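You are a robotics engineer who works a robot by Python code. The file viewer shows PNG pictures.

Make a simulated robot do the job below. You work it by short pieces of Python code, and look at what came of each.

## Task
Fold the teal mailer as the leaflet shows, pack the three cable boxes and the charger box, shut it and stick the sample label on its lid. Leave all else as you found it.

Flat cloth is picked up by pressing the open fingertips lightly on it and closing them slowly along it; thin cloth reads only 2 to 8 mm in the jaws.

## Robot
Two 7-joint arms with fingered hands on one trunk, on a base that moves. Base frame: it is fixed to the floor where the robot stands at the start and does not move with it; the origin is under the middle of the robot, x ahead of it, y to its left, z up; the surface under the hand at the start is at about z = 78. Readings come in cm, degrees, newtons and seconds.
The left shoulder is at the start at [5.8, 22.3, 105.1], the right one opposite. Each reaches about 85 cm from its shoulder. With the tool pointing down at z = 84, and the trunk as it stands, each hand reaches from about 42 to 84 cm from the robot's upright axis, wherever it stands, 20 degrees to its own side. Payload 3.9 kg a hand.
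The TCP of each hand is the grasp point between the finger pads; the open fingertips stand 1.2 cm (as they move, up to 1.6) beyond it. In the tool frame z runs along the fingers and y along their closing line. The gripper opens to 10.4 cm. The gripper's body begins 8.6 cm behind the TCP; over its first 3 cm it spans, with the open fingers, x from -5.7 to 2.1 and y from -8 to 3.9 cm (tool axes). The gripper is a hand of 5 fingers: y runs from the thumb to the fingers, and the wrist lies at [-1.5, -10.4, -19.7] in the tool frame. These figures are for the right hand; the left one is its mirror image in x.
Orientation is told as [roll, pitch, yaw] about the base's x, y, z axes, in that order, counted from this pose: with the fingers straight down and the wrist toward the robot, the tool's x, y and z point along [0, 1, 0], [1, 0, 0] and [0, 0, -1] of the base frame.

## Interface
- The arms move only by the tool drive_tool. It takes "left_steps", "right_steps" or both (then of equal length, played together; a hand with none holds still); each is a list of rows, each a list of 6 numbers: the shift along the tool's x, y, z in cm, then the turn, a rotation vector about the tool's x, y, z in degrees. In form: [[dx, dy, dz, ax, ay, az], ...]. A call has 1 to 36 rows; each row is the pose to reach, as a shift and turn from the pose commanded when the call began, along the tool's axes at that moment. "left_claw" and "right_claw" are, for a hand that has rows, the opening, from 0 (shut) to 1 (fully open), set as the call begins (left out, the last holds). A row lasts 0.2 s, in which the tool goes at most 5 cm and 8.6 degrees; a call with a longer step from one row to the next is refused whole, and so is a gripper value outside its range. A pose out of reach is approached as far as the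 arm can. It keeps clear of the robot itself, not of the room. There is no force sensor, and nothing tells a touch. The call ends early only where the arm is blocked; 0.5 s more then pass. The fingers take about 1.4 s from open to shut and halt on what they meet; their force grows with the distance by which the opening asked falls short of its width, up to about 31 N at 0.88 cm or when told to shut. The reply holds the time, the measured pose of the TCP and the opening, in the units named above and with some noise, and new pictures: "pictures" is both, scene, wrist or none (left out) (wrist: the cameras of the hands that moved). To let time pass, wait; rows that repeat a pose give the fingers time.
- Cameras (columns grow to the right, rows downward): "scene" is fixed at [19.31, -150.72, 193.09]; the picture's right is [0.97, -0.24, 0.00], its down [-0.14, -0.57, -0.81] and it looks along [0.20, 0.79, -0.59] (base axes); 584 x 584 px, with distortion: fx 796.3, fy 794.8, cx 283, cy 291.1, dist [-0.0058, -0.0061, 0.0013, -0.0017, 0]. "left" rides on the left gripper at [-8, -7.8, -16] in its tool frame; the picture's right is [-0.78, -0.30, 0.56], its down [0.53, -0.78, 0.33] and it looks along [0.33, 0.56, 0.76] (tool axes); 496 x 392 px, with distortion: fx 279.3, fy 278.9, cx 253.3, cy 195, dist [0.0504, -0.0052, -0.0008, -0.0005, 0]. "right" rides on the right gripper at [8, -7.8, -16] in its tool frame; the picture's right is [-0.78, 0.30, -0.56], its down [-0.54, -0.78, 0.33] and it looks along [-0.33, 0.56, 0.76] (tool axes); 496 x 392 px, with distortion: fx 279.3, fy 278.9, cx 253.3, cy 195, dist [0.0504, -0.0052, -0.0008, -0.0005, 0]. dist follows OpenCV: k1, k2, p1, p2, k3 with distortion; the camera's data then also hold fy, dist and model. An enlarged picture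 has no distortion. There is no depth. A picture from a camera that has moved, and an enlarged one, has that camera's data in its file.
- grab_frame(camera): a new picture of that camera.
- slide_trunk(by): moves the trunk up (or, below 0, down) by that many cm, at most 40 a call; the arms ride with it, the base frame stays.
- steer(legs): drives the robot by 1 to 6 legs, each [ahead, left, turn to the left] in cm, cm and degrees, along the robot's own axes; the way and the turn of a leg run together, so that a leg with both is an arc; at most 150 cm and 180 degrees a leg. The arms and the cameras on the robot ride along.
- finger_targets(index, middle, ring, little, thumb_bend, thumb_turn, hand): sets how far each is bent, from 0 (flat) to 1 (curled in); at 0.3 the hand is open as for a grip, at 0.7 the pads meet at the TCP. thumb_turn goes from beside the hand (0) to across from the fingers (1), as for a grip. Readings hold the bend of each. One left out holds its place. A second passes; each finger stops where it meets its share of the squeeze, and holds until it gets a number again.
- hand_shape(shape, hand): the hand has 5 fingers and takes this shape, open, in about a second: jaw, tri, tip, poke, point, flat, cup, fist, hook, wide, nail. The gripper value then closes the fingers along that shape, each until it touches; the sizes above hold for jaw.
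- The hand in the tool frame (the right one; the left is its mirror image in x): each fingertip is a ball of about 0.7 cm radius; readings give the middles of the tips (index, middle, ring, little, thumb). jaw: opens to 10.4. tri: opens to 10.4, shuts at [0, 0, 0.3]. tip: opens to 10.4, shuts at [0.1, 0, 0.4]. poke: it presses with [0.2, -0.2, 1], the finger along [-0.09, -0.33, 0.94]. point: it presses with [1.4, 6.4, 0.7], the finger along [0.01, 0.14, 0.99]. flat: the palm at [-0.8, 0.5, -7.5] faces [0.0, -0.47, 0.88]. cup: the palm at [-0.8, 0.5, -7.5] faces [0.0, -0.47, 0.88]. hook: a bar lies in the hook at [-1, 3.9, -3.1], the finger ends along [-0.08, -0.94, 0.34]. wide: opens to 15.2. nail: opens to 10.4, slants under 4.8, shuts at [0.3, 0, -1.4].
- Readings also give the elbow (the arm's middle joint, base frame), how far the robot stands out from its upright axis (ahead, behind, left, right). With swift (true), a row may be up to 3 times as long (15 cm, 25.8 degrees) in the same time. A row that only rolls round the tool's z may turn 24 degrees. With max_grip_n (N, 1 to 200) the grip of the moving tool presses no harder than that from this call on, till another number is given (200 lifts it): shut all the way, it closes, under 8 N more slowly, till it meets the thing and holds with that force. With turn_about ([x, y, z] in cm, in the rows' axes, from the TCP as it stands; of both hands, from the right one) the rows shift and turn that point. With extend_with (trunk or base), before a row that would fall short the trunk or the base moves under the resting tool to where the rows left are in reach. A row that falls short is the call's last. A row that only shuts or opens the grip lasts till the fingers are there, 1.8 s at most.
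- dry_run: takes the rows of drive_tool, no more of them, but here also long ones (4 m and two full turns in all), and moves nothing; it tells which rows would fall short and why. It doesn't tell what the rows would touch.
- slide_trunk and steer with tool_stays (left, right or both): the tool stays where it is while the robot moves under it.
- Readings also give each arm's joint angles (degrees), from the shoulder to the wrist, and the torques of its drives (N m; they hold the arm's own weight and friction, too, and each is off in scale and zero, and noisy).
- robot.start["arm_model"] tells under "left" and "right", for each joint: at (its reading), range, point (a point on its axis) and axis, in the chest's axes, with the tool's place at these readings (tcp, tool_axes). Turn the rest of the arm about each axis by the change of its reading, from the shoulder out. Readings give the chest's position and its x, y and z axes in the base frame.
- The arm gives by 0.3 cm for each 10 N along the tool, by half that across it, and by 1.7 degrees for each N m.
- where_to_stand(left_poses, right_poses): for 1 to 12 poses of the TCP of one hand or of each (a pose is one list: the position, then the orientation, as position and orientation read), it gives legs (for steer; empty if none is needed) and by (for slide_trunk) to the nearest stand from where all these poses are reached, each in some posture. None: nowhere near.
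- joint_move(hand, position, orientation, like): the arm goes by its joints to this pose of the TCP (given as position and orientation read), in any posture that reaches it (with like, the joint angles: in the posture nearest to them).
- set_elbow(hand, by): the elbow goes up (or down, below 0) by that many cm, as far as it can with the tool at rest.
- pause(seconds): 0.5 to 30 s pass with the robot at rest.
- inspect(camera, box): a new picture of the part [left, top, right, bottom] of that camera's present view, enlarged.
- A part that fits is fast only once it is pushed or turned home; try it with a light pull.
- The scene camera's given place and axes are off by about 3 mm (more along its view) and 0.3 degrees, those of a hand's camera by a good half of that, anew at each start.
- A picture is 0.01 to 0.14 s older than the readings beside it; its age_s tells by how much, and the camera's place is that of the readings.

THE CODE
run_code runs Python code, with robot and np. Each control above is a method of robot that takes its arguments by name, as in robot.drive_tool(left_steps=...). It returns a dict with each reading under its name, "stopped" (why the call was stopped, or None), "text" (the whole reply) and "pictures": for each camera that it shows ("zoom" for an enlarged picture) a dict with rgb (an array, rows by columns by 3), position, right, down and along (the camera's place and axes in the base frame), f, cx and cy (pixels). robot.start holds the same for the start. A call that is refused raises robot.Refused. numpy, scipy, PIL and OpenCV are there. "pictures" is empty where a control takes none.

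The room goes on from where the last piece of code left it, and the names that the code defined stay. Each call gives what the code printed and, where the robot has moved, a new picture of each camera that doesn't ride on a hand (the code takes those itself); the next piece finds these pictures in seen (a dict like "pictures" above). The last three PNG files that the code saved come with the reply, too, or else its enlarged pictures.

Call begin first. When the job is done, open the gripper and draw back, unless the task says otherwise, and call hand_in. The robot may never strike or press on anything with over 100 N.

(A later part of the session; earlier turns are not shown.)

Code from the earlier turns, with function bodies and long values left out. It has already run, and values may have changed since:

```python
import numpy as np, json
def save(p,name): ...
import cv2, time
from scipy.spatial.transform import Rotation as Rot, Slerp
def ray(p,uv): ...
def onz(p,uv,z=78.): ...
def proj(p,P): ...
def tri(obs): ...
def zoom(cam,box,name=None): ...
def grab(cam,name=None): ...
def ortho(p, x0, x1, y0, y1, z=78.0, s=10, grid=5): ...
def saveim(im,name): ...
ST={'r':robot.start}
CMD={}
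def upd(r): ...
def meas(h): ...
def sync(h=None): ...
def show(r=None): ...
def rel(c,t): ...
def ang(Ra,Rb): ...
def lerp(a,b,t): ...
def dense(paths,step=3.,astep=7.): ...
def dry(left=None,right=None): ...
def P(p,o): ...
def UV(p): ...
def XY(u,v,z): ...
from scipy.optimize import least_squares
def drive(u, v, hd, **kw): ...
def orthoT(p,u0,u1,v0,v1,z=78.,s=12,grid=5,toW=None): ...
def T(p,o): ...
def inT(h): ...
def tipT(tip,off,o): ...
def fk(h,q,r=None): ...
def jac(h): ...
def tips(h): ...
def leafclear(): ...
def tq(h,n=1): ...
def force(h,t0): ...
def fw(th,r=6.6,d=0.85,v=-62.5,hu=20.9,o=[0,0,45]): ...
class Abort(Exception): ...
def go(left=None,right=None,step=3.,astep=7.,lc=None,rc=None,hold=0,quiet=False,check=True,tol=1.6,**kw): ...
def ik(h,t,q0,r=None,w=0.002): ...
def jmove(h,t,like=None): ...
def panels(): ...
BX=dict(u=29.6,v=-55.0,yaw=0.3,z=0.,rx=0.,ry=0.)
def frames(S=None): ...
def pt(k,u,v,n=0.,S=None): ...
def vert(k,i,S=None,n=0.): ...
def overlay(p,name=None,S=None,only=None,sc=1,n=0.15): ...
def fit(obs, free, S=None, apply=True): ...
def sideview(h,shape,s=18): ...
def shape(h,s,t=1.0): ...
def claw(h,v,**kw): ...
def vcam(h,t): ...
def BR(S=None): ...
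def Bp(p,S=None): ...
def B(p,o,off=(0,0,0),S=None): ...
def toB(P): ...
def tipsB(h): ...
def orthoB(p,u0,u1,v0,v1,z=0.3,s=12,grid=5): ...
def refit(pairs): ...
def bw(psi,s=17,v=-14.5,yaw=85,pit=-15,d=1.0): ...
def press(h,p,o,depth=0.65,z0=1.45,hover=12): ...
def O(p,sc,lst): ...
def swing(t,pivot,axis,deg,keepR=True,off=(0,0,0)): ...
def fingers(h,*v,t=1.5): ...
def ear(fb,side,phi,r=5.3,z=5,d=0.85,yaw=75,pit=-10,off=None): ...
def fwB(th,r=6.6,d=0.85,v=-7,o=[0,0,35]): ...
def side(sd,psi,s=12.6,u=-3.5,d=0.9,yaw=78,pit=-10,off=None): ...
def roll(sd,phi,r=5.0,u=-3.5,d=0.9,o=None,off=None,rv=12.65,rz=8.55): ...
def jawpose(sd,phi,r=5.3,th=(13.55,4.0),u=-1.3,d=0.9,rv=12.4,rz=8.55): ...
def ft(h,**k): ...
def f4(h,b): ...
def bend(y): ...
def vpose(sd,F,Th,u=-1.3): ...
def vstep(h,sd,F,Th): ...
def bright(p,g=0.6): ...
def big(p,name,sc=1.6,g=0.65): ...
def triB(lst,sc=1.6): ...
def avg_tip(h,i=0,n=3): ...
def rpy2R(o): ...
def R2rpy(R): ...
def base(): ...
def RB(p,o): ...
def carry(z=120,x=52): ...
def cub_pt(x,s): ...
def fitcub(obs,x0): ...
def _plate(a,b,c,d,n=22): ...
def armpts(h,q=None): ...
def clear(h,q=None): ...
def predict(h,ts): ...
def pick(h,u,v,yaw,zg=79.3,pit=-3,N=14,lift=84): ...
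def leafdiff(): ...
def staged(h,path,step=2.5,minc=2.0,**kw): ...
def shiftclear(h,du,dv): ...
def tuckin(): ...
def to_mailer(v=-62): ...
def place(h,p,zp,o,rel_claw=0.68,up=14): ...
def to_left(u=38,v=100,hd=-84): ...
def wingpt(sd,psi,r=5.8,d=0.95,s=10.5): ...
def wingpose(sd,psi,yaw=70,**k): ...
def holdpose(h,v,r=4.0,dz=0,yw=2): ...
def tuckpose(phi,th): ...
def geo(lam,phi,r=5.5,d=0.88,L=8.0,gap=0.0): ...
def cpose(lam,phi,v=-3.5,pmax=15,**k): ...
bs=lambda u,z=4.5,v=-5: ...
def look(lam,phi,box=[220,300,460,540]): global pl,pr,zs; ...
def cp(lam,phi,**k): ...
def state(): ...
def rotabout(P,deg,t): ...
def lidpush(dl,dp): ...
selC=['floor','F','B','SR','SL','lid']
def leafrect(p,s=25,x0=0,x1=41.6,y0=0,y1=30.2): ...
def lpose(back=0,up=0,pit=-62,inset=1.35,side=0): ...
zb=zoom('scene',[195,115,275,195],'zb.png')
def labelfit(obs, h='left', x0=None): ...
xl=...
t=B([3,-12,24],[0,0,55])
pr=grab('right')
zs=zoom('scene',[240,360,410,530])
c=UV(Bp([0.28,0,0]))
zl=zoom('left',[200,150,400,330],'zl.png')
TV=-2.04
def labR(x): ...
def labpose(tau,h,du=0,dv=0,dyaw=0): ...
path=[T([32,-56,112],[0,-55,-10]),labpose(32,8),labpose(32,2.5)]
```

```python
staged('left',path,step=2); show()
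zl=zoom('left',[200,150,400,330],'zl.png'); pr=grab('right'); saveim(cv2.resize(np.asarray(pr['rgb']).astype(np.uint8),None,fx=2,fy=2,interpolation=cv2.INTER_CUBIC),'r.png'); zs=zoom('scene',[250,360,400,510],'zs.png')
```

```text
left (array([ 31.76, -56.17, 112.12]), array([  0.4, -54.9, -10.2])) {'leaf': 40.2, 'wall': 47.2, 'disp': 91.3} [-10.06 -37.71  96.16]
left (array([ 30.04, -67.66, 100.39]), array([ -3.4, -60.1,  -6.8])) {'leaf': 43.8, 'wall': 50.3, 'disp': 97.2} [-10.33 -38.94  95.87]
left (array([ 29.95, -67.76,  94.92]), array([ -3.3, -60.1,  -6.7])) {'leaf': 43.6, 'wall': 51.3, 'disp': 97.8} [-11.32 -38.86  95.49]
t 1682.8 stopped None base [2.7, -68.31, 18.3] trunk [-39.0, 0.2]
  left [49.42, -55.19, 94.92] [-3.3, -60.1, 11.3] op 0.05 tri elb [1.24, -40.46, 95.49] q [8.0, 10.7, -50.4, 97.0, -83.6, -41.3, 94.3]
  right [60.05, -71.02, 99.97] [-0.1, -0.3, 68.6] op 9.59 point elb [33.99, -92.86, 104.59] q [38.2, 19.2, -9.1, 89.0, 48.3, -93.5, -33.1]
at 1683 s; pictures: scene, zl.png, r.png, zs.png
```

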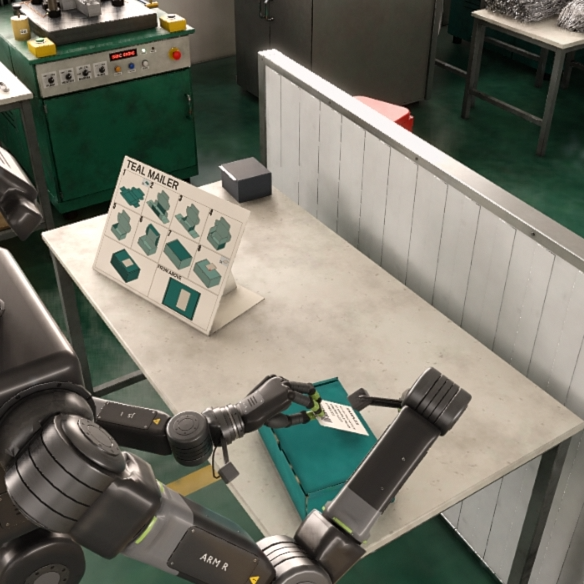

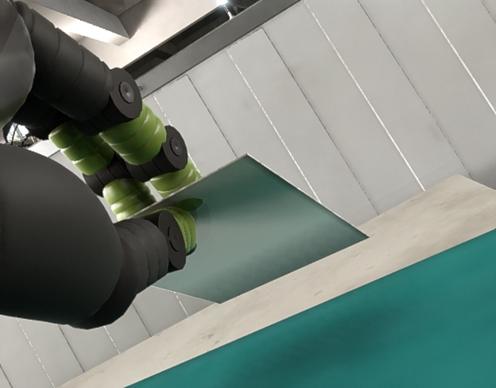

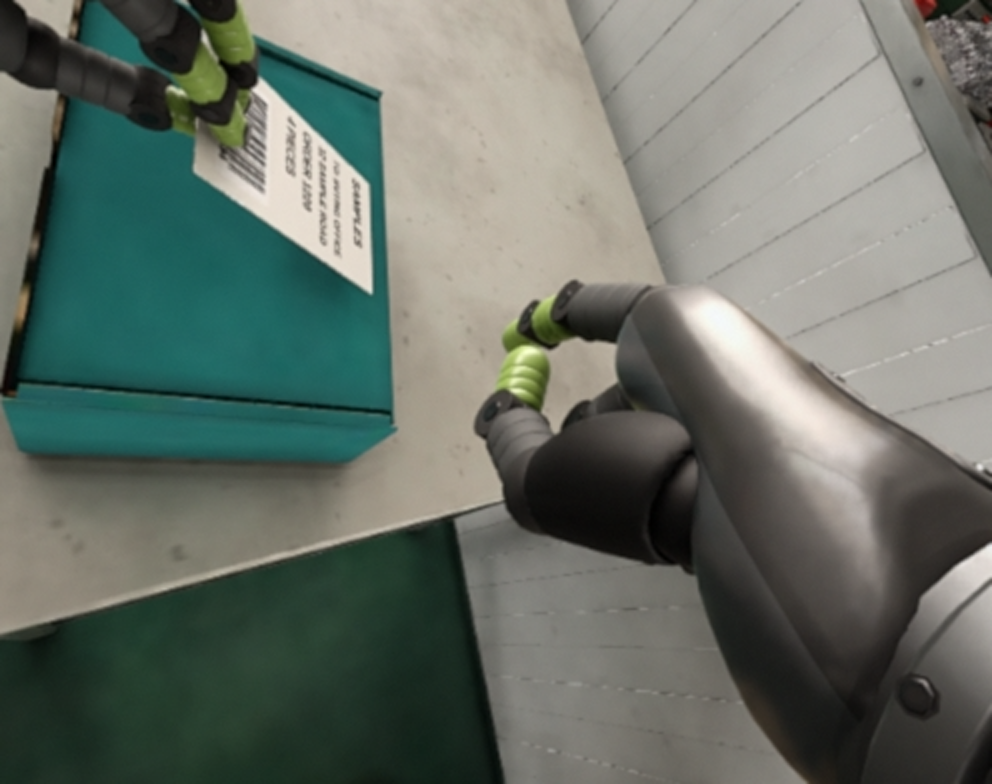

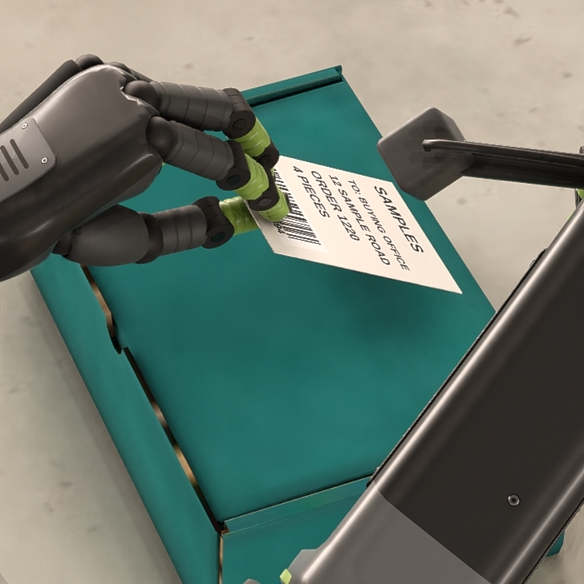

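```python
h2=lambda u,v:((u+.5)/2-.5,(v+.5)/2-.5)
xl=labelfit([((-1,-1),zl,(247,154)),((1,-1),zl,(370,237)),((1,1),zl,(220,303)),((-1,-1),pr,h2(194,171)),((1,-1),pr,h2(372,294)),((1,1),pr,h2(369,184)),((-1,-1),zs,(274,253)),((1,-1),zs,(462,294)),((1,1),zs,(391,181))],x0=xl)
def labcorners():
    P_,R_=meas('left'); return np.array([toB(P_+R_@(xl[:3]+labR(xl)@np.array([a*5.7,b*3.8,0]))) for a,b in [(-1,1),(-1,-1),(1,-1),(1,1)]])
print(labcorners()); print('tips',tipsB('left')[[0,1,4]])
print('box corners by the right camera',[toB(onz(pr,h2(*uv),78.05+8.6)).round(2) for uv in [(381,91),(396,429),(3,398)]])
print('cmd-meas',BR().T@(meas('left')[0]-CMD['left'][0]))
```

```text
label in tool [ 0.27 -0.15  4.82  3.43 -0.05  3.28] res [-0.11 -0.04 -0.15  0.03 -0.18  0.03 -0.12  0.11 -0.06  0.2  -0.04  0.16  0.13 -0.14  0.1  -0.12  0.14 -0.08]
[[-3.36  1.8  17.54]
 [-3.35 -5.8  17.39]
 [ 6.18 -5.67 11.13]
 [ 6.17  1.93 11.28]]
tips [[-2.25 -3.08 17.04]
 [-2.31 -1.26 17.11]
 [-2.89 -2.22 16.09]]
box corners by the right camera [array([ 8.48, 13.27,  8.6 ]), array([  8.52, -12.59,   8.6 ]), array([ -8.4 , -12.49,   8.6 ])]
cmd-meas [-0.14 -0.29  0.13]
at 1683 s; pictures: none, as the robot has not moved
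```

```python
eL=meas('left')[0]-CMD['left'][0]
def lp(tau,h,**k):
    t=labpose(tau,h,**k); return (t[0]-eL,t[1])
go(left=lp(33,1.0,dv=0.15),step=0.7,quiet=True); print(labcorners())
go(left=lp(33,-0.1,dv=0.15),step=0.3,quiet=True); print(labcorners())
za=zoom('scene',[280,380,400,500],'za.png')
Hc=CMD['left']; Lp=10.4
def flat(tau):
    a0,a=np.radians(33),np.radians(tau)
    return (Hc[0]+BR()@(Lp*np.array([np.cos(a0)-np.cos(a),0,np.sin(a)-np.sin(a0)])),Hc[1])
go(left=[flat(a) for a in (30,27,24,21)],step=0.3,quiet=True); print(tipsB('left')[[0,1,4]])
zl=zoom('left',[200,130,400,330],'zl.png'); pr=grab('right'); saveim(cv2.resize(np.asarray(pr['rgb']).astype(np.uint8),None,fx=2,fy=2,interpolation=cv2.INTER_CUBIC),'r.png')
```

```text
[[-3.8   1.91 15.94]
 [-3.82 -5.69 15.93]
 [ 5.71 -5.71  9.68]
 [ 5.74  1.89  9.68]]
[[-3.9   1.99 14.73]
 [-3.9  -5.61 14.72]
 [ 5.64 -5.6   8.48]
 [ 5.64  2.    8.49]]
[[-3.78 -2.83 12.4 ]
 [-3.83 -1.01 12.43]
 [-4.44 -1.94 11.39]]
at 1687 s; pictures: scene, za.png, zl.png, r.png
```

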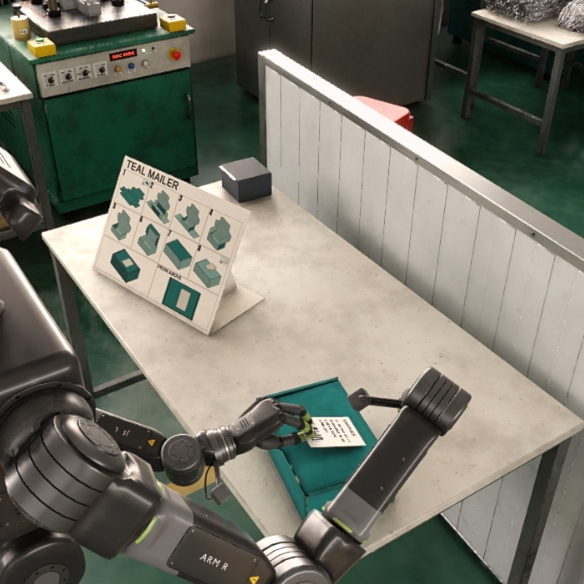

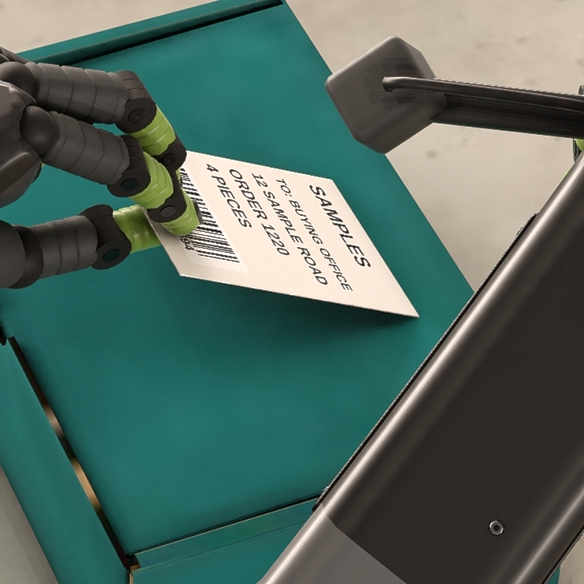

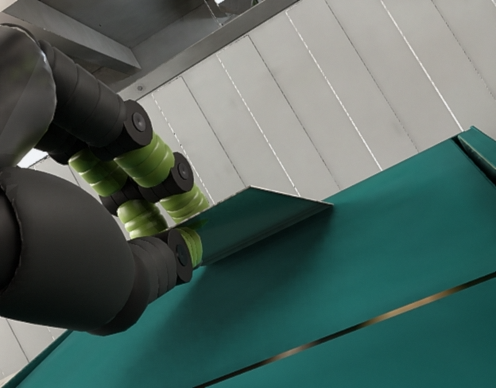

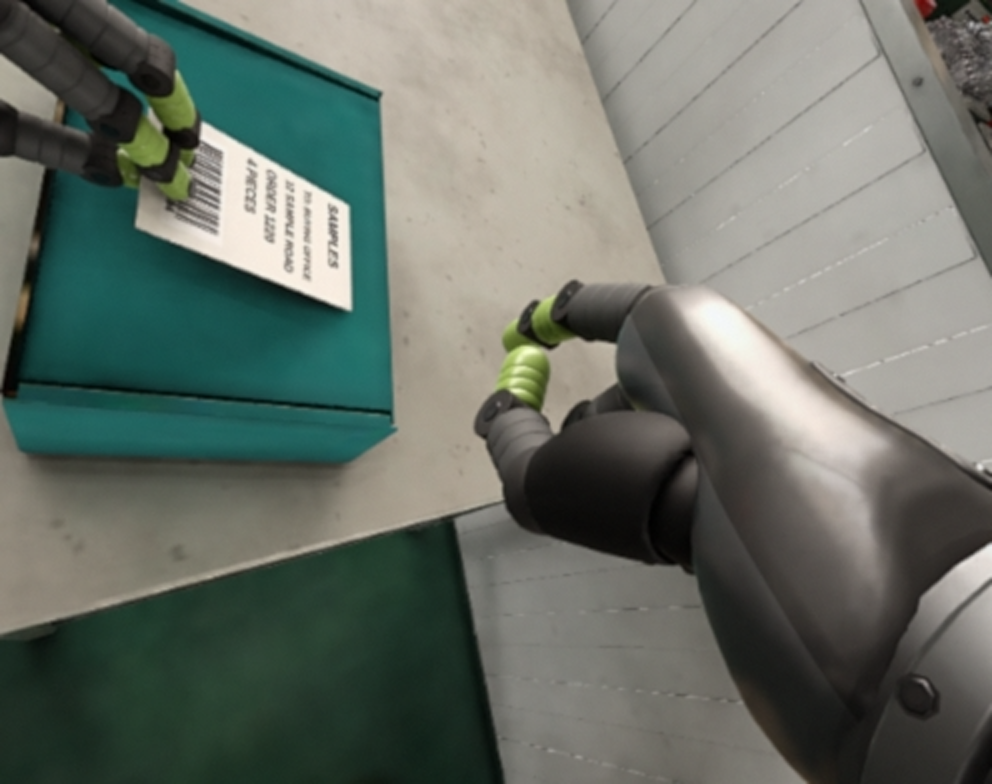

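```python
print([toB(onz(pr,h2(*uv),78.05+8.5)).round(2) for uv in [(352,311),(349,204)]])
tb=tq('left')
go(left=[flat(a) for a in (18,15,12.5)],step=0.3,quiet=True); print(tipsB('left')[[0,1,4]],force('left',tb))
zl=zoom('left',[200,130,400,330],'zl.png'); pr=grab('right'); saveim(orthoB(pr,-11,11,-15,15,z=8.55,s=28,grid=2),'o.png'); za=zoom('scene',[280,380,400,500],'za.png')
```

```text
[array([ 6.  , -5.27,  8.5 ]), array([5.93, 2.52, 8.5 ])]
[[-4.33 -2.95 10.91]
 [-4.37 -1.25 10.94]
 [-4.89 -2.24  9.89]] [ 0.38 -0.06  0.62]
at 1689 s; pictures: scene, zl.png, o.png, za.png
```

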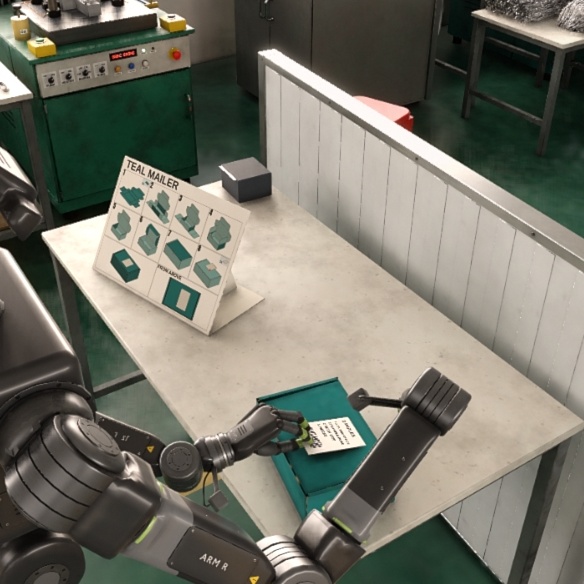

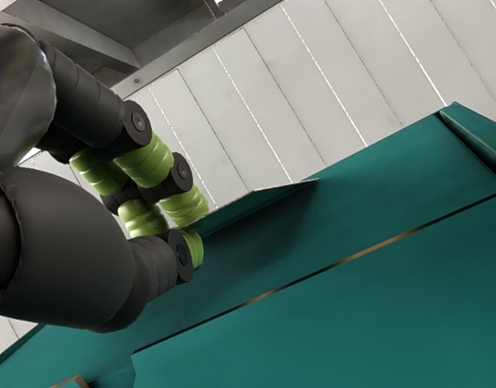

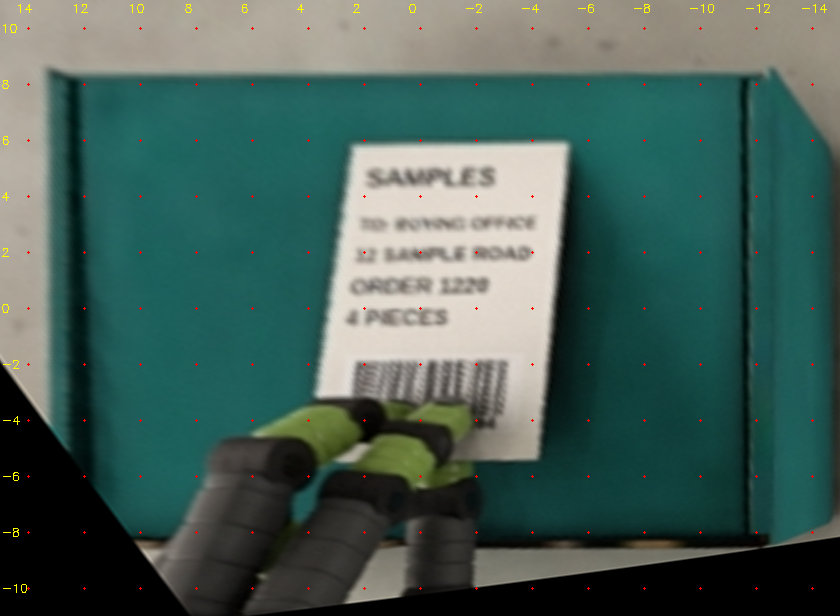

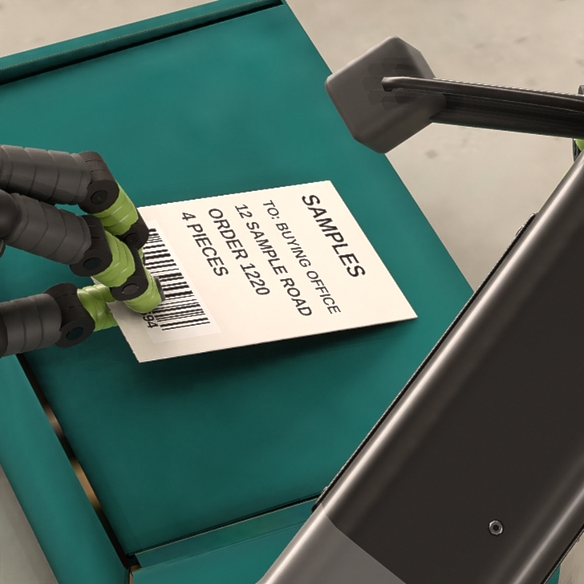

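```python
p_,R_=CMD['left']; go(left=(p_+BR()@np.array([-0.25,-0.25,0]),R_),step=0.15,quiet=True)
pr=grab('right'); saveim(orthoB(pr,-11,11,-15,15,z=8.55,s=28,grid=2),'o.png')
PT=np.array(ST['r']['right_fingertips'][0]); print(PT)
oR=[0,8,62]
go(right=B([4.7,-2,13],oR,PT),step=2,quiet=True); go(right=B([4.7,-2,10.3],oR,PT),step=1,quiet=True); tb=tq('right'); print(tipsB('right')[0])
for zz in (9.7,9.4,9.15,8.9,8.7):
    go(right=B([4.7,-2,zz],oR,PT),step=0.25,quiet=True); f=force('right',tb); print(zz,tipsB('right')[0],f)
    if f[2]>4.5: break
zl=zoom('left',[200,130,400,330],'zl.png'); za=zoom('scene',[280,380,400,500],'za.png')
```

```text
[1.4  6.17 0.03]
[ 4.59 -2.05 10.1 ]
9.7 [ 4.77 -2.11  9.73] [-2.79 -2.12  0.64]
9.4 [ 4.84 -2.09  9.48] [-1.54 -1.62  0.91]
9.15 [ 4.89 -2.16  9.17] [-2.23 -0.75  2.26]
8.9 [ 4.83 -2.12  9.21] [-2.02 -0.9   5.09]
at 1697 s; pictures: scene, o.png, zl.png, za.png
```

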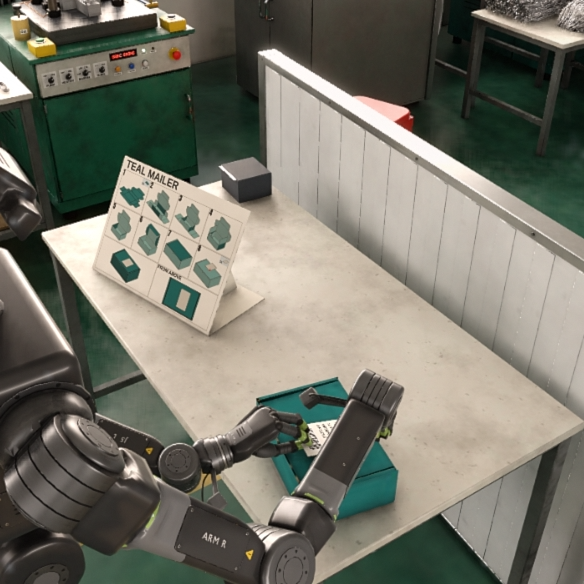

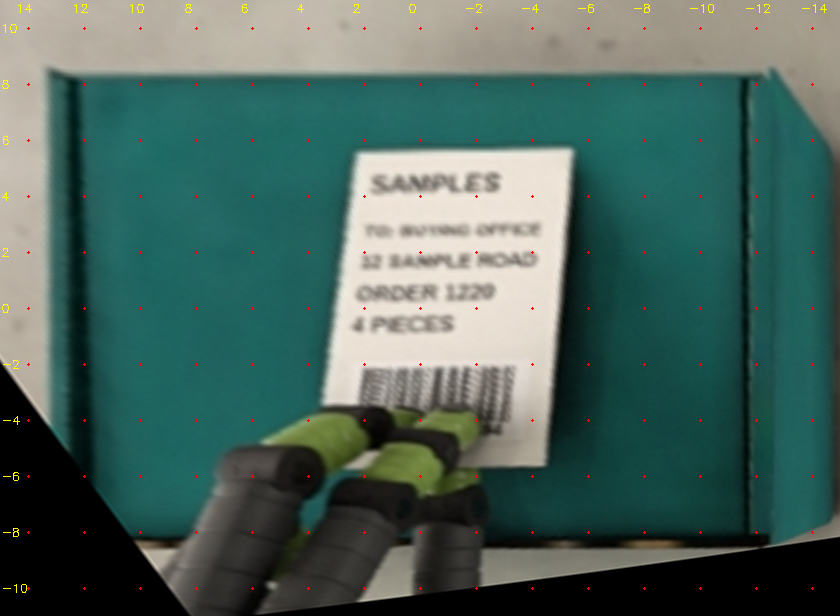

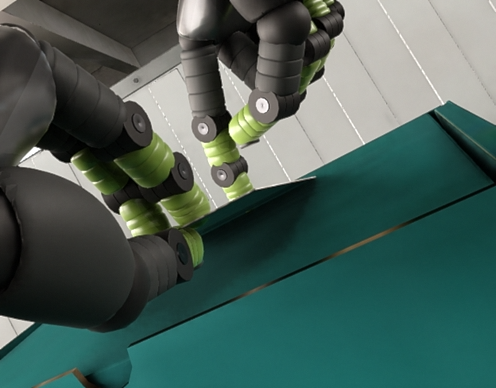

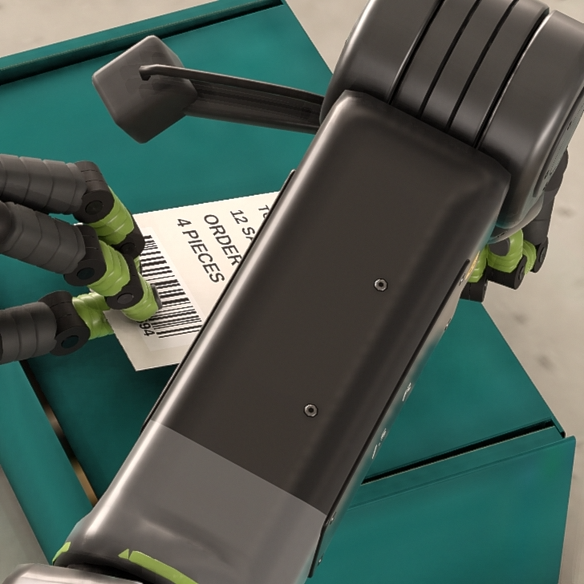

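```python
ft('left',index=0.55,middle=0.55); print(tipsB('left')[[0,1,4]],force('right',tb))
za=zoom('scene',[280,380,400,500],'za.png')
p_,R_=CMD['left']
go(left=[(p_+BR()@np.array([-0.8,0,-0.1]),R_),(p_+BR()@np.array([-2.6,0,-0.1]),R_)],step=0.15,quiet=True); print(tipsB('left')[[0,1,4]],force('right',tb))
zb=zoom('scene',[280,380,400,500],'zb.png'); pr=grab('right','r.png')
```

```text
[[-3.49 -3.09 11.63]
 [-3.57 -1.48 12.1 ]
 [-5.02 -2.34  9.68]] [-2.77 -1.85  7.45]
[[-5.78 -2.73 12.69]
 [-5.91 -1.08 12.53]
 [-7.6  -2.32  9.73]] [-0.04 -0.88  4.27]
at 1702 s; pictures: scene, za.png, zb.png, r.png
```

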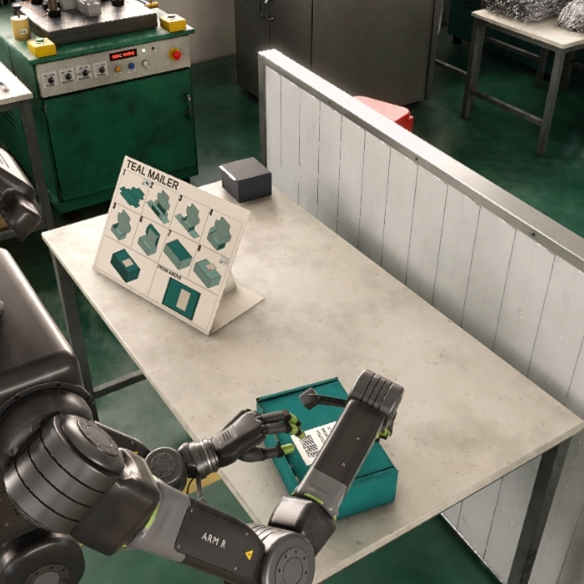

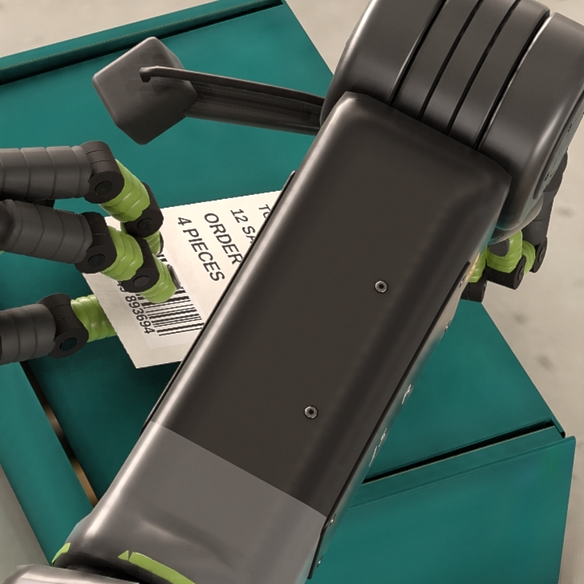

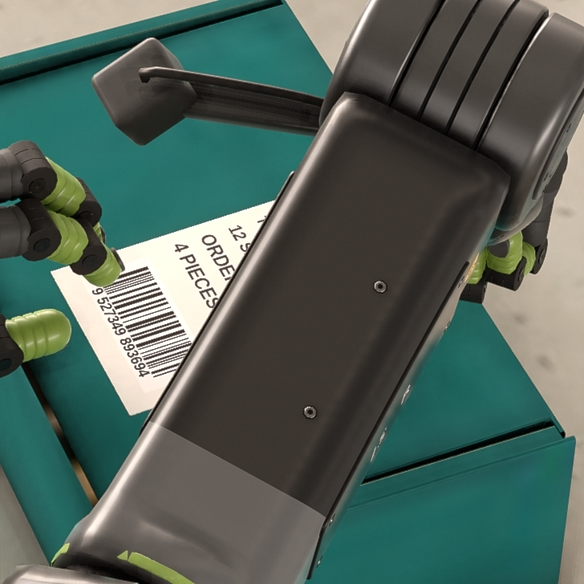

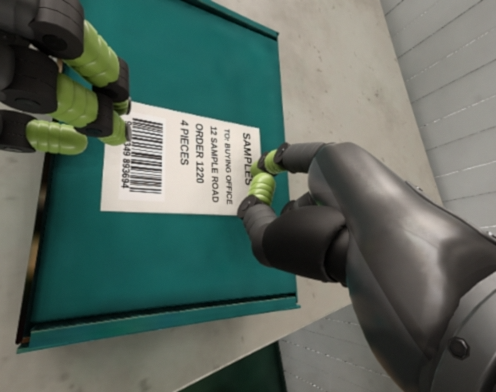

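```python
p_,R_=CMD['left']
go(left=[(p_+BR()@np.array([-1,0,2]),R_),(p_+BR()@np.array([0,8,12]),R_)],step=1.5,quiet=True)
t=B([-3,17,24],[0,-15,-35]); print(dry(left=t)[:120]); go(left=t,quiet=True); print(clear('left'))
go(right=B([4.7,-2,10.5],oR,PT),step=0.4,quiet=True); go(right=B([3,-12,24],[0,0,55]),quiet=True)
pr=grab('right'); pl=grab('left','l.png'); saveim(orthoB(pr,-11,11,-15,15,z=8.4,s=28,grid=2),'o.png'); saveim(orthoB(pl,-11,11,-15,15,z=8.4,s=28,grid=2),'o2.png')
```

```text
every row is in reach
left fingertips at the last pose, as now bent (base frame): [[48.9, -38.1, 102.4], [49.6, -36.6, 1
{'leaf': 28.7, 'wall': 42.6, 'disp': 78.8}
at 1712 s; pictures: scene, l.png, o.png, o2.png
```

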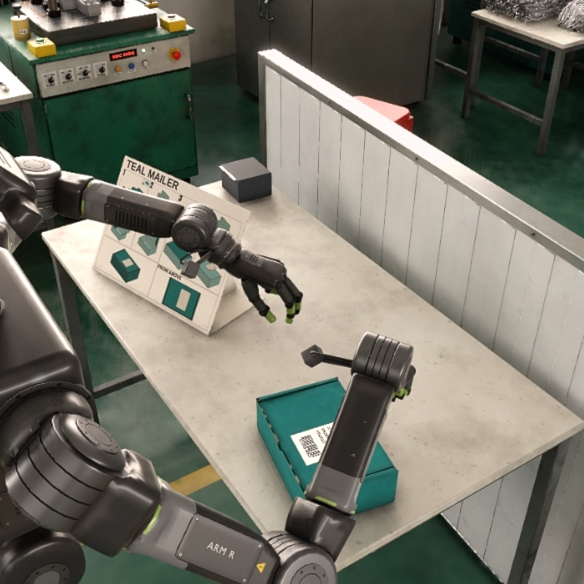

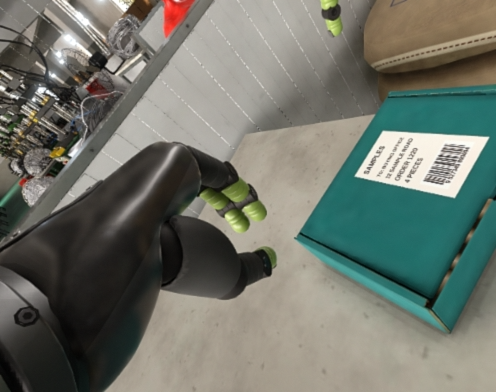

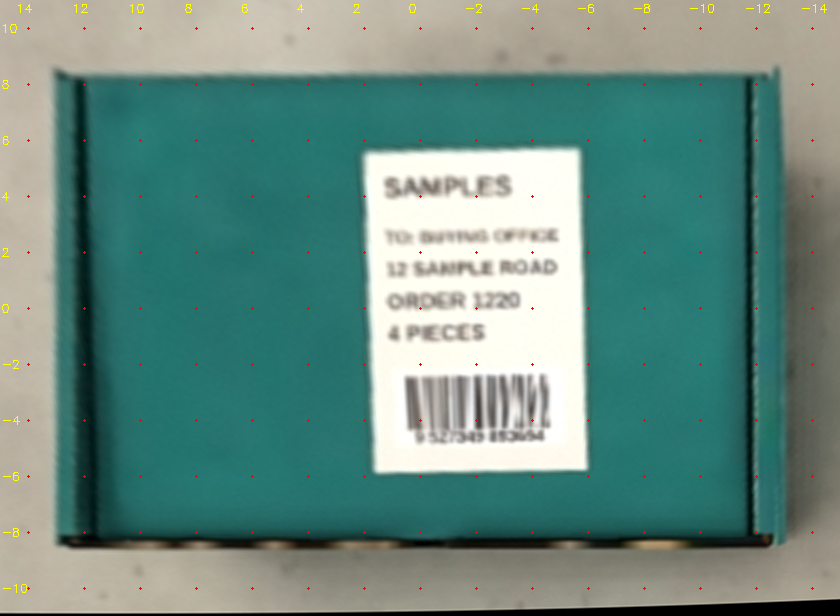

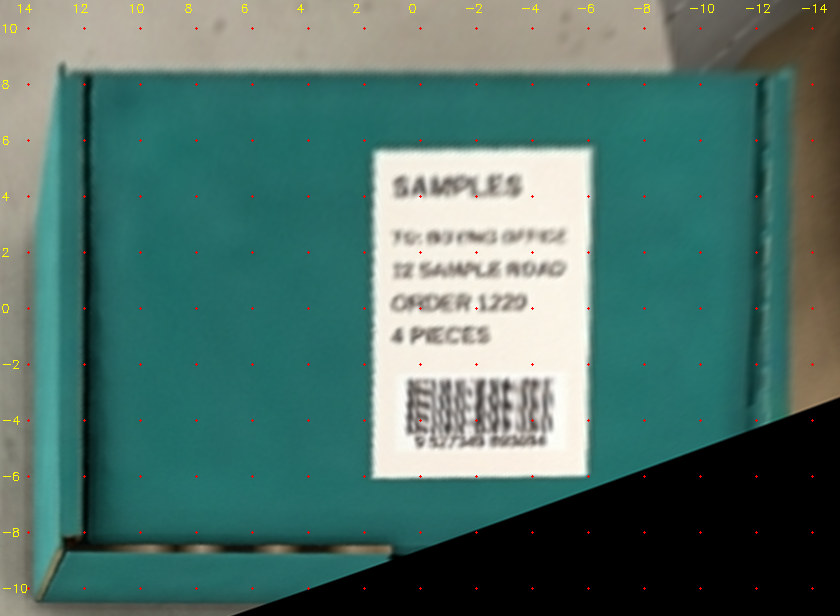

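```python
def dab(u,v,N=11):
    z0=9.0+0.03*u
    go(right=B([u,v,z0+1.6],oR,PT),step=2,quiet=True); go(right=B([u,v,z0+0.6],oR,PT),step=0.5,quiet=True); tb=tq('right')
    for dz in (-0.2,-0.6,-0.9,-1.15,-1.4):
        go(right=B([u,v,z0+dz],oR,PT),step=0.3,quiet=True); f=force('right',tb)
        if f[2]>N: break
    upd(robot.pause(seconds=1.2)); print((u,v),dz,f.round(1),tipsB('right')[0])
    go(right=B([u,v,z0+1.6],oR,PT),step=0.6,quiet=True)
go(right=B([0,-2.05,14],oR,PT),quiet=True)
for u,v in [(0,-2.05),(4.2,-2.0),(4.3,0.5),(0,0.5),(-4.4,0.4),(-4.4,-2.1),(-4.4,-4.6),(0,-4.6),(4.3,-4.5)]: dab(u,v)
go(right=B([3,-12,24],[0,0,55]),quiet=True)
pr=grab('right'); saveim(orthoB(pr,-11,11,-15,15,z=8.4,s=28,grid=2),'o.png'); zl=zoom('left',[290,70,496,340],'zl.png')
```

```text
(0, -2.05) -0.9 [-2.8 -0.4 14.6] [ 0.03 -2.04  8.86]
(4.2, -2.0) -0.9 [-1.8 -2.4 13.1] [ 4.38 -1.94  8.97]
(4.3, 0.5) -0.9 [-3.7 -3.3 14.5] [4.48 0.76 9.09]
(0, 0.5) -0.9 [-0.4 -2.1 13.9] [0.13 0.49 8.77]
(-4.4, 0.4) -0.9 [-0.6 -0.2 11.5] [-4.34  0.52  8.74]
(-4.4, -2.1) -0.9 [-2.2 -2.8 13.6] [-4.26 -2.05  8.83]
(-4.4, -4.6) -0.9 [-1.  -0.7 13.2] [-4.36 -4.6   8.91]
(0, -4.6) -0.9 [ 0.6 -0.4 12. ] [ 0.16 -4.84  8.88]
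(4.3, -4.5) -1.15 [ 1.3 -1.1 13.8] [ 4.43 -4.58  9.11]
at 1776 s; pictures: scene, o.png, zl.png
```

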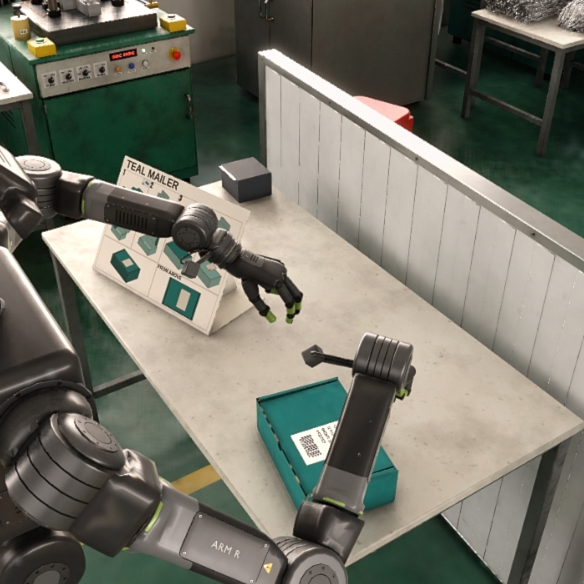

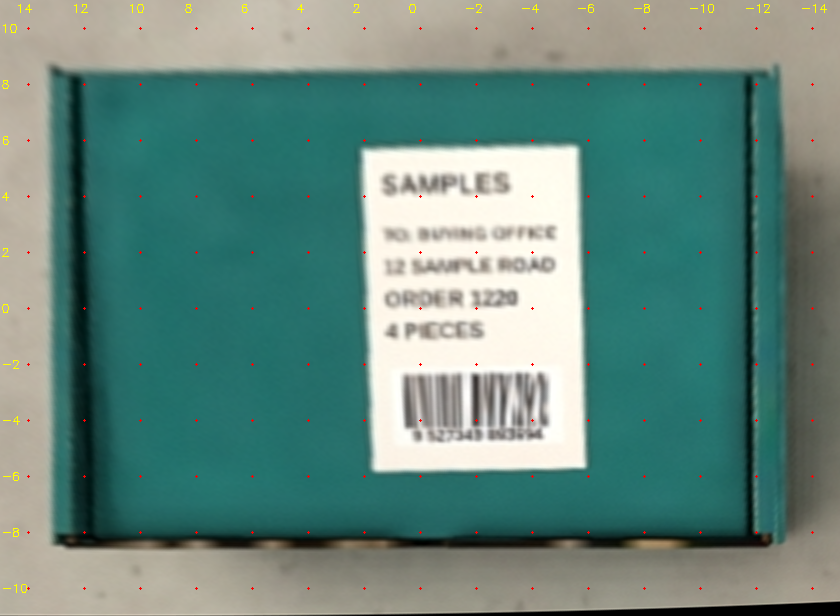

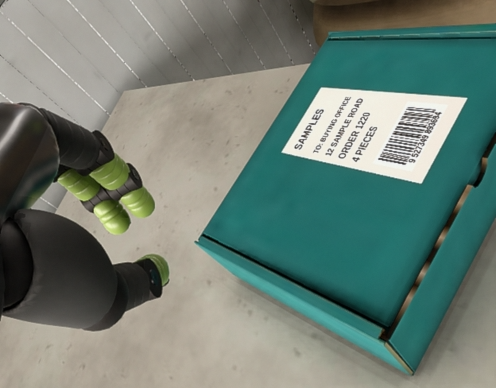

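```python
pl0=zoom('left',[330,100,496,260],'z0.png')
go(right=B([-2.5,-2.05,11],oR,PT),quiet=True); go(right=B([-2.5,-2.05,9.5],oR,PT),step=0.5,quiet=True); tb=tq('right')
go(right=B([-2.5,-2.05,8.65],oR,PT),step=0.2,quiet=True); print(force('right',tb),tipsB('right')[0])
go(right=B([-2.5,-1.05,8.65],oR,PT),step=0.15,quiet=True); print(force('right',tb),tipsB('right')[0])
go(right=B([-2.5,-1.05,11],oR,PT),step=0.5,quiet=True); go(right=B([3,-12,24],[0,0,55]),quiet=True)
pr=grab('right'); saveim(orthoB(pr,-11,11,-15,15,z=8.4,s=28,grid=2),'o.png'); pl1_=zoom('left',[330,100,496,260],'z1.png')
```

```text
[1.12 1.06 3.62] [-2.49 -2.04  8.83]
[-0.52 -1.75  3.51] [-2.32 -1.06  8.97]
at 1785 s; pictures: scene, z0.png, o.png, z1.png
```

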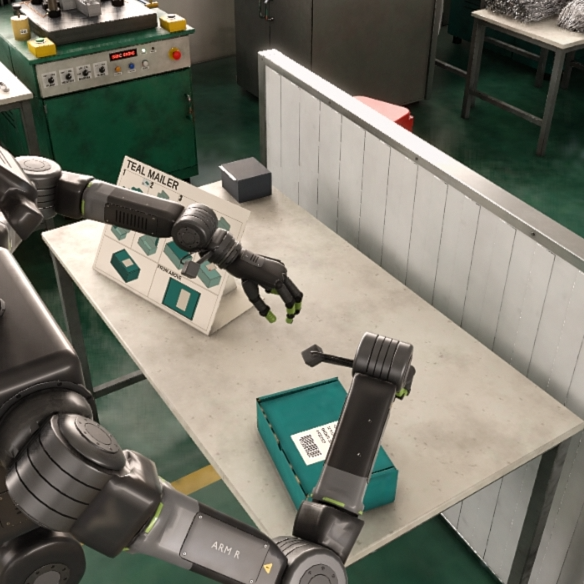

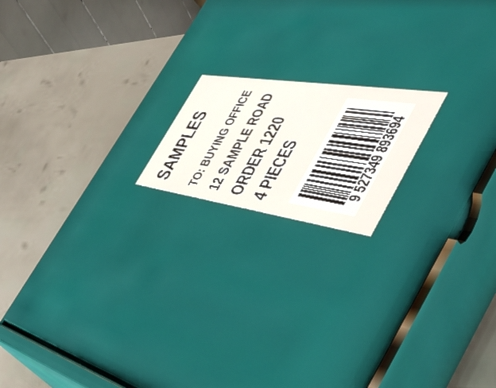

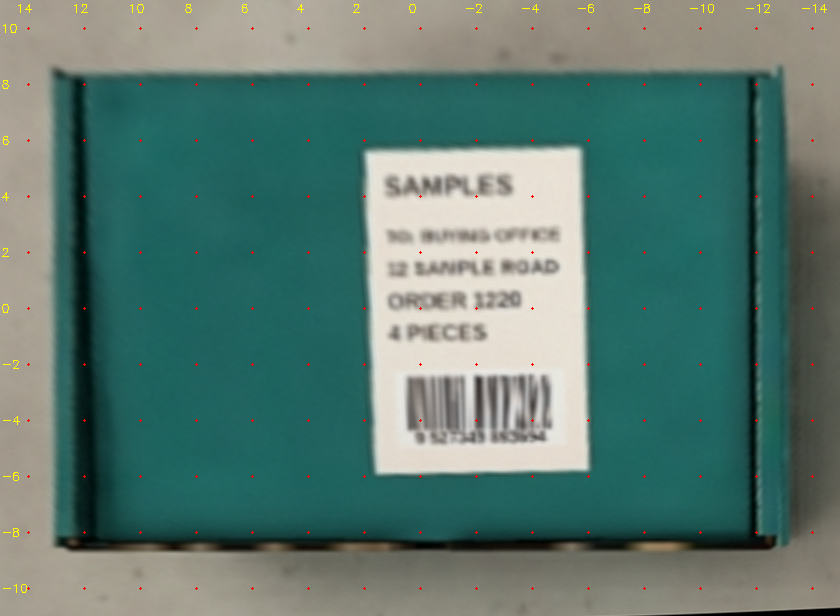

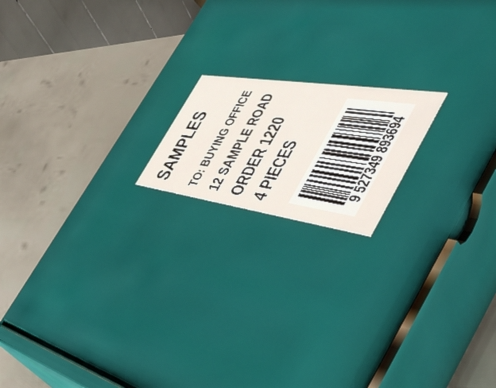

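```python
show()
try:
    print(dry(left=RB([46,22,119],[0,-20,-15]),right=RB([46,-22,119],[0,-20,15])))
except Exception as e:
    print('dry err',e)
```

```text
t 1785.5 stopped None base [2.7, -68.31, 18.3] trunk [-39.0, 0.2]
  left [46.73, -36.3, 102.14] [-0.1, -15.2, -28.2] op 2.05 fingers elb [6.97, -15.42, 123.75] q [78.8, 58.0, -91.8, 103.3, 82.0, -28.2, -0.6]
  right [56.09, -64.28, 101.92] [0.1, 0.0, 61.6] op 9.59 point elb [35.34, -93.98, 106.15] q [41.9, 23.0, -26.4, 98.2, 48.4, -87.5, -8.1]
every row is in reach
left fingertips at the last pose, as now bent (base frame): [[42.1, -33.7, 119.6], [41.9, -32.0, 119.5], [36.6, -30.9, 125.1], [36.3, -29.7, 125.5], [38.7, -33.3, 118.5]]
right fingertips at the last pose, as now bent (base frame): [[57.4, -70.6, 121.0], [51.5, -77.2, 124.0], [52.0, -78.7, 124.4], [52.6, -79.8, 124.8], [53.9, -72.4, 122.4]]
at 1785 s; pictures: scene
```

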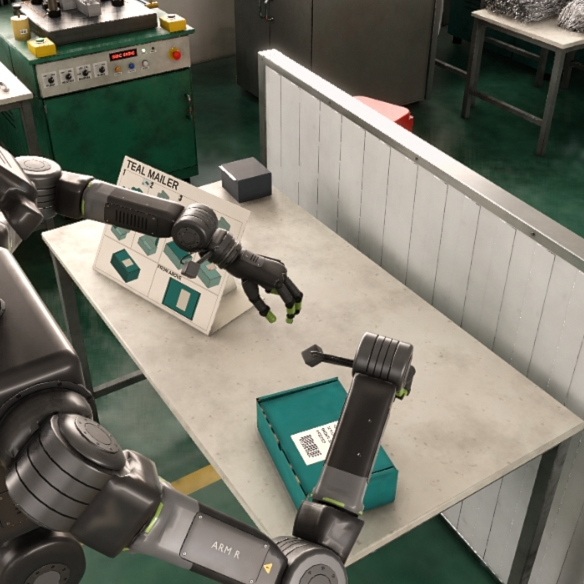

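```python
staged('right',[(CMD['right'][0]+np.array([0,0,8.]),CMD['right'][1])])
shape('right','jaw'); 
staged('left',[(CMD['left'][0]+np.array([0,0,8.]),CMD['left'][1])])
shape('left','jaw')
staged('right',[RB([46,-22,119],[0,-20,15])],rc=1)
staged('left',[RB([46,22,119],[0,-20,-15])],lc=1)
upd(robot.pause(seconds=5))
show()
print(leafdiff())
zoom('scene',[240,360,410,530],'final_box')
```

```text
right (array([ 33.51, -78.59, 109.97]), array([ 0.1,  0. , 43.6])) {'leaf': 59.9, 'wall': 40.8, 'disp': 109.5} [  7.76 -99.68 109.81]
left (array([ 33.15, -48.93, 110.19]), array([ -0.1, -15.2, -46.2])) {'leaf': 31.9, 'wall': 42.0, 'disp': 81.3} [  1.03 -16.61 126.6 ]
right (array([ 27.59, -87.8 , 118.78]), array([  0. , -20. ,  15.4])) {'leaf': 74.3, 'wall': 49.1, 'disp': 124.6} [   2.32 -105.96  107.93]
left (array([ 27.21, -43.85, 119.04]), array([ -0.4, -20.2, -14.4])) {'leaf': 34.1, 'wall': 49.4, 'disp': 84.7} [ -5.08 -13.43 128.98]
t 1801.4 stopped None base [2.7, -68.31, 18.3] trunk [-39.0, 0.2]
  left [39.45, -33.3, 119.0] [-0.3, -20.1, 3.5] op 9.68 jaw elb [-0.68, -14.34, 128.98] q [94.0, 71.7, -80.3, 131.3, 56.3, -60.5, 54.5]
  right [53.31, -74.93, 118.84] [-0.1, -20.0, 33.4] op 10.36 jaw elb [34.62, -99.71, 107.53] q [40.2, 32.4, -6.4, 130.7, 41.7, -100.3, 20.2]
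[ 0.05 -0.04]
Traceback (most recent call last):
  File "code230", line 10, in <module>
    zoom('scene',[240,360,410,530],'final_box')
    ~~~~^^^^^^^^^^^^^^^^^^^^^^^^^^^^^^^^^^^^^^^
  File "code2", line 31, in zoom
    if name: save(p,name)
             ~~~~^^^^^^^^
  File "code1", line 6, in save
    Image.fromarray(np.asarray(p['rgb']).astype(np.uint8)).save(name)
    ~~~~~~~~~~~~~~~~~~~~~~~~~~~~~~~~~~~~~~~~~~~~~~~~~~~~~~~~~~~^^^^^^
ValueError: unknown file extension:
at 1801 s; pictures: scene, 2379_zoom.png
```

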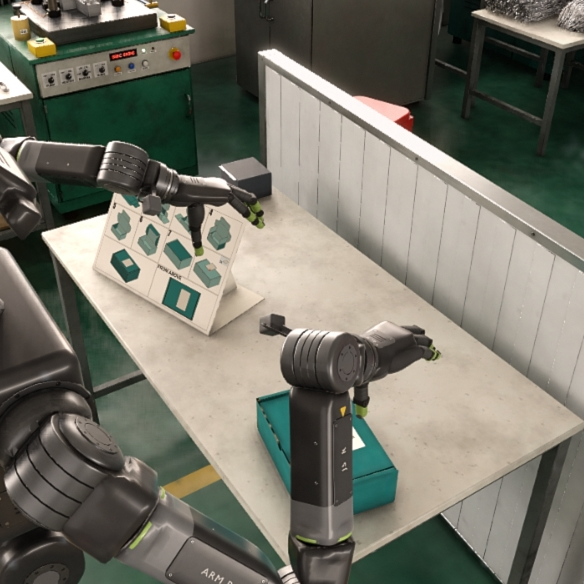

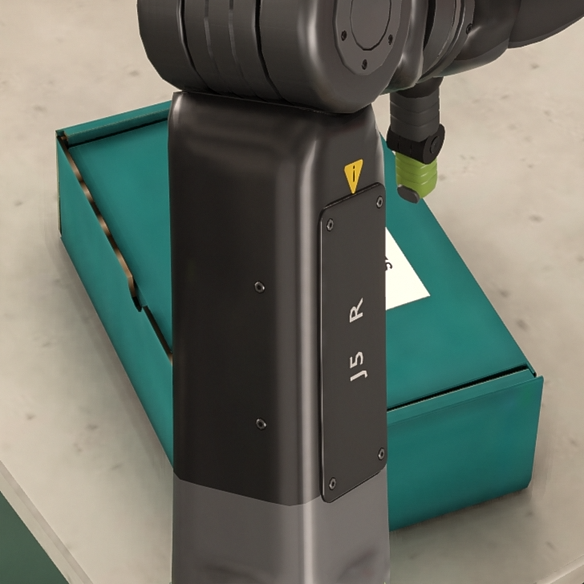

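```python
grab('left','fl.png'); grab('right','fr.png')
```

```text
at 1804 s; pictures: fl.png, fr.png
```

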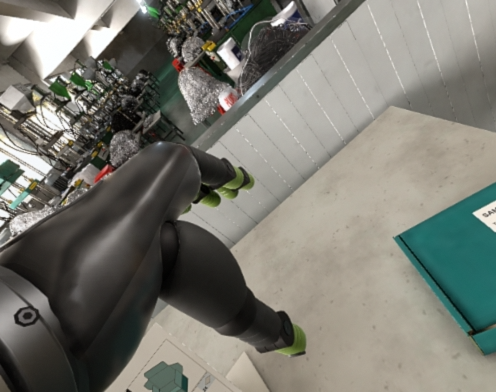

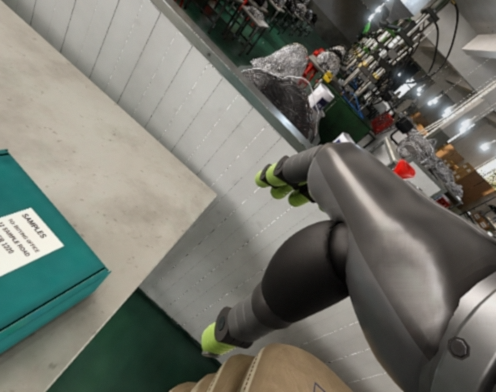

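```python
t=RB([46,-42,121],[0,-20,0])
print(dry(right=t))
staged('right',[t])
upd(robot.pause(seconds=2))
zoom('scene',[240,360,410,530],'final_box.png')
```

```text
every row is in reach
right fingertips at the last pose, as now bent (base frame): [[64.7, -91.6, 122.6], [65.3, -93.2, 122.5], [65.8, -94.7, 122.9], [65.4, -96.5, 124.6], [54.3, -95.7, 118.6]]
right (array([  27.58, -107.76,  121.07]), array([  0.2, -19.9,   0.2])) {'leaf': 91.5, 'wall': 53.3, 'disp': 143.0} [  -3.49 -112.39  109.79]
at 1812 s; pictures: scene, final_box.png
```

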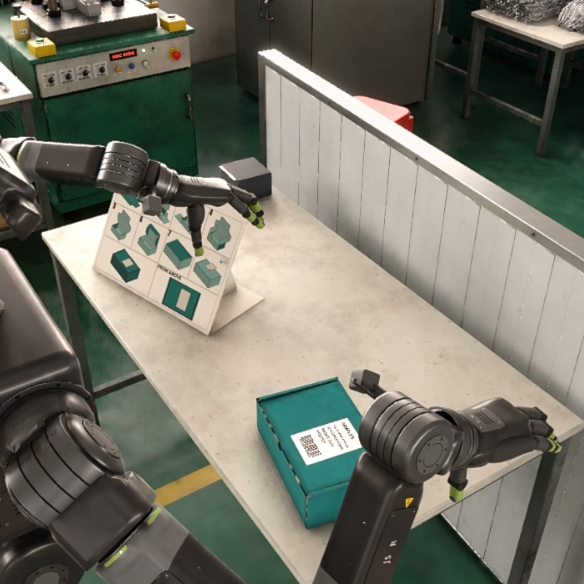

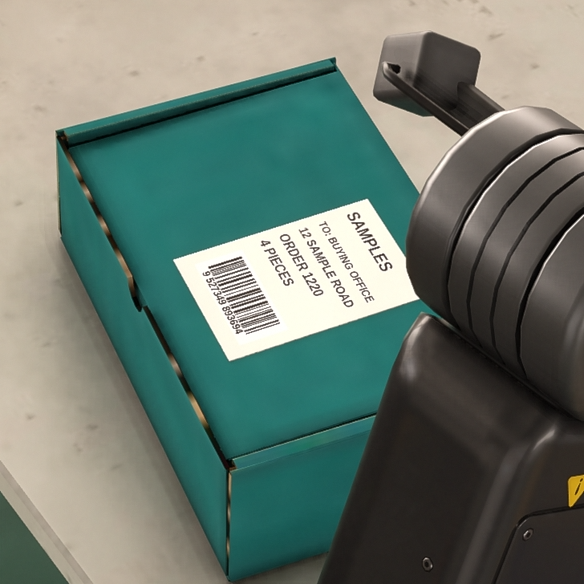

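Request:
hand_in()

```text
Handed in.
```

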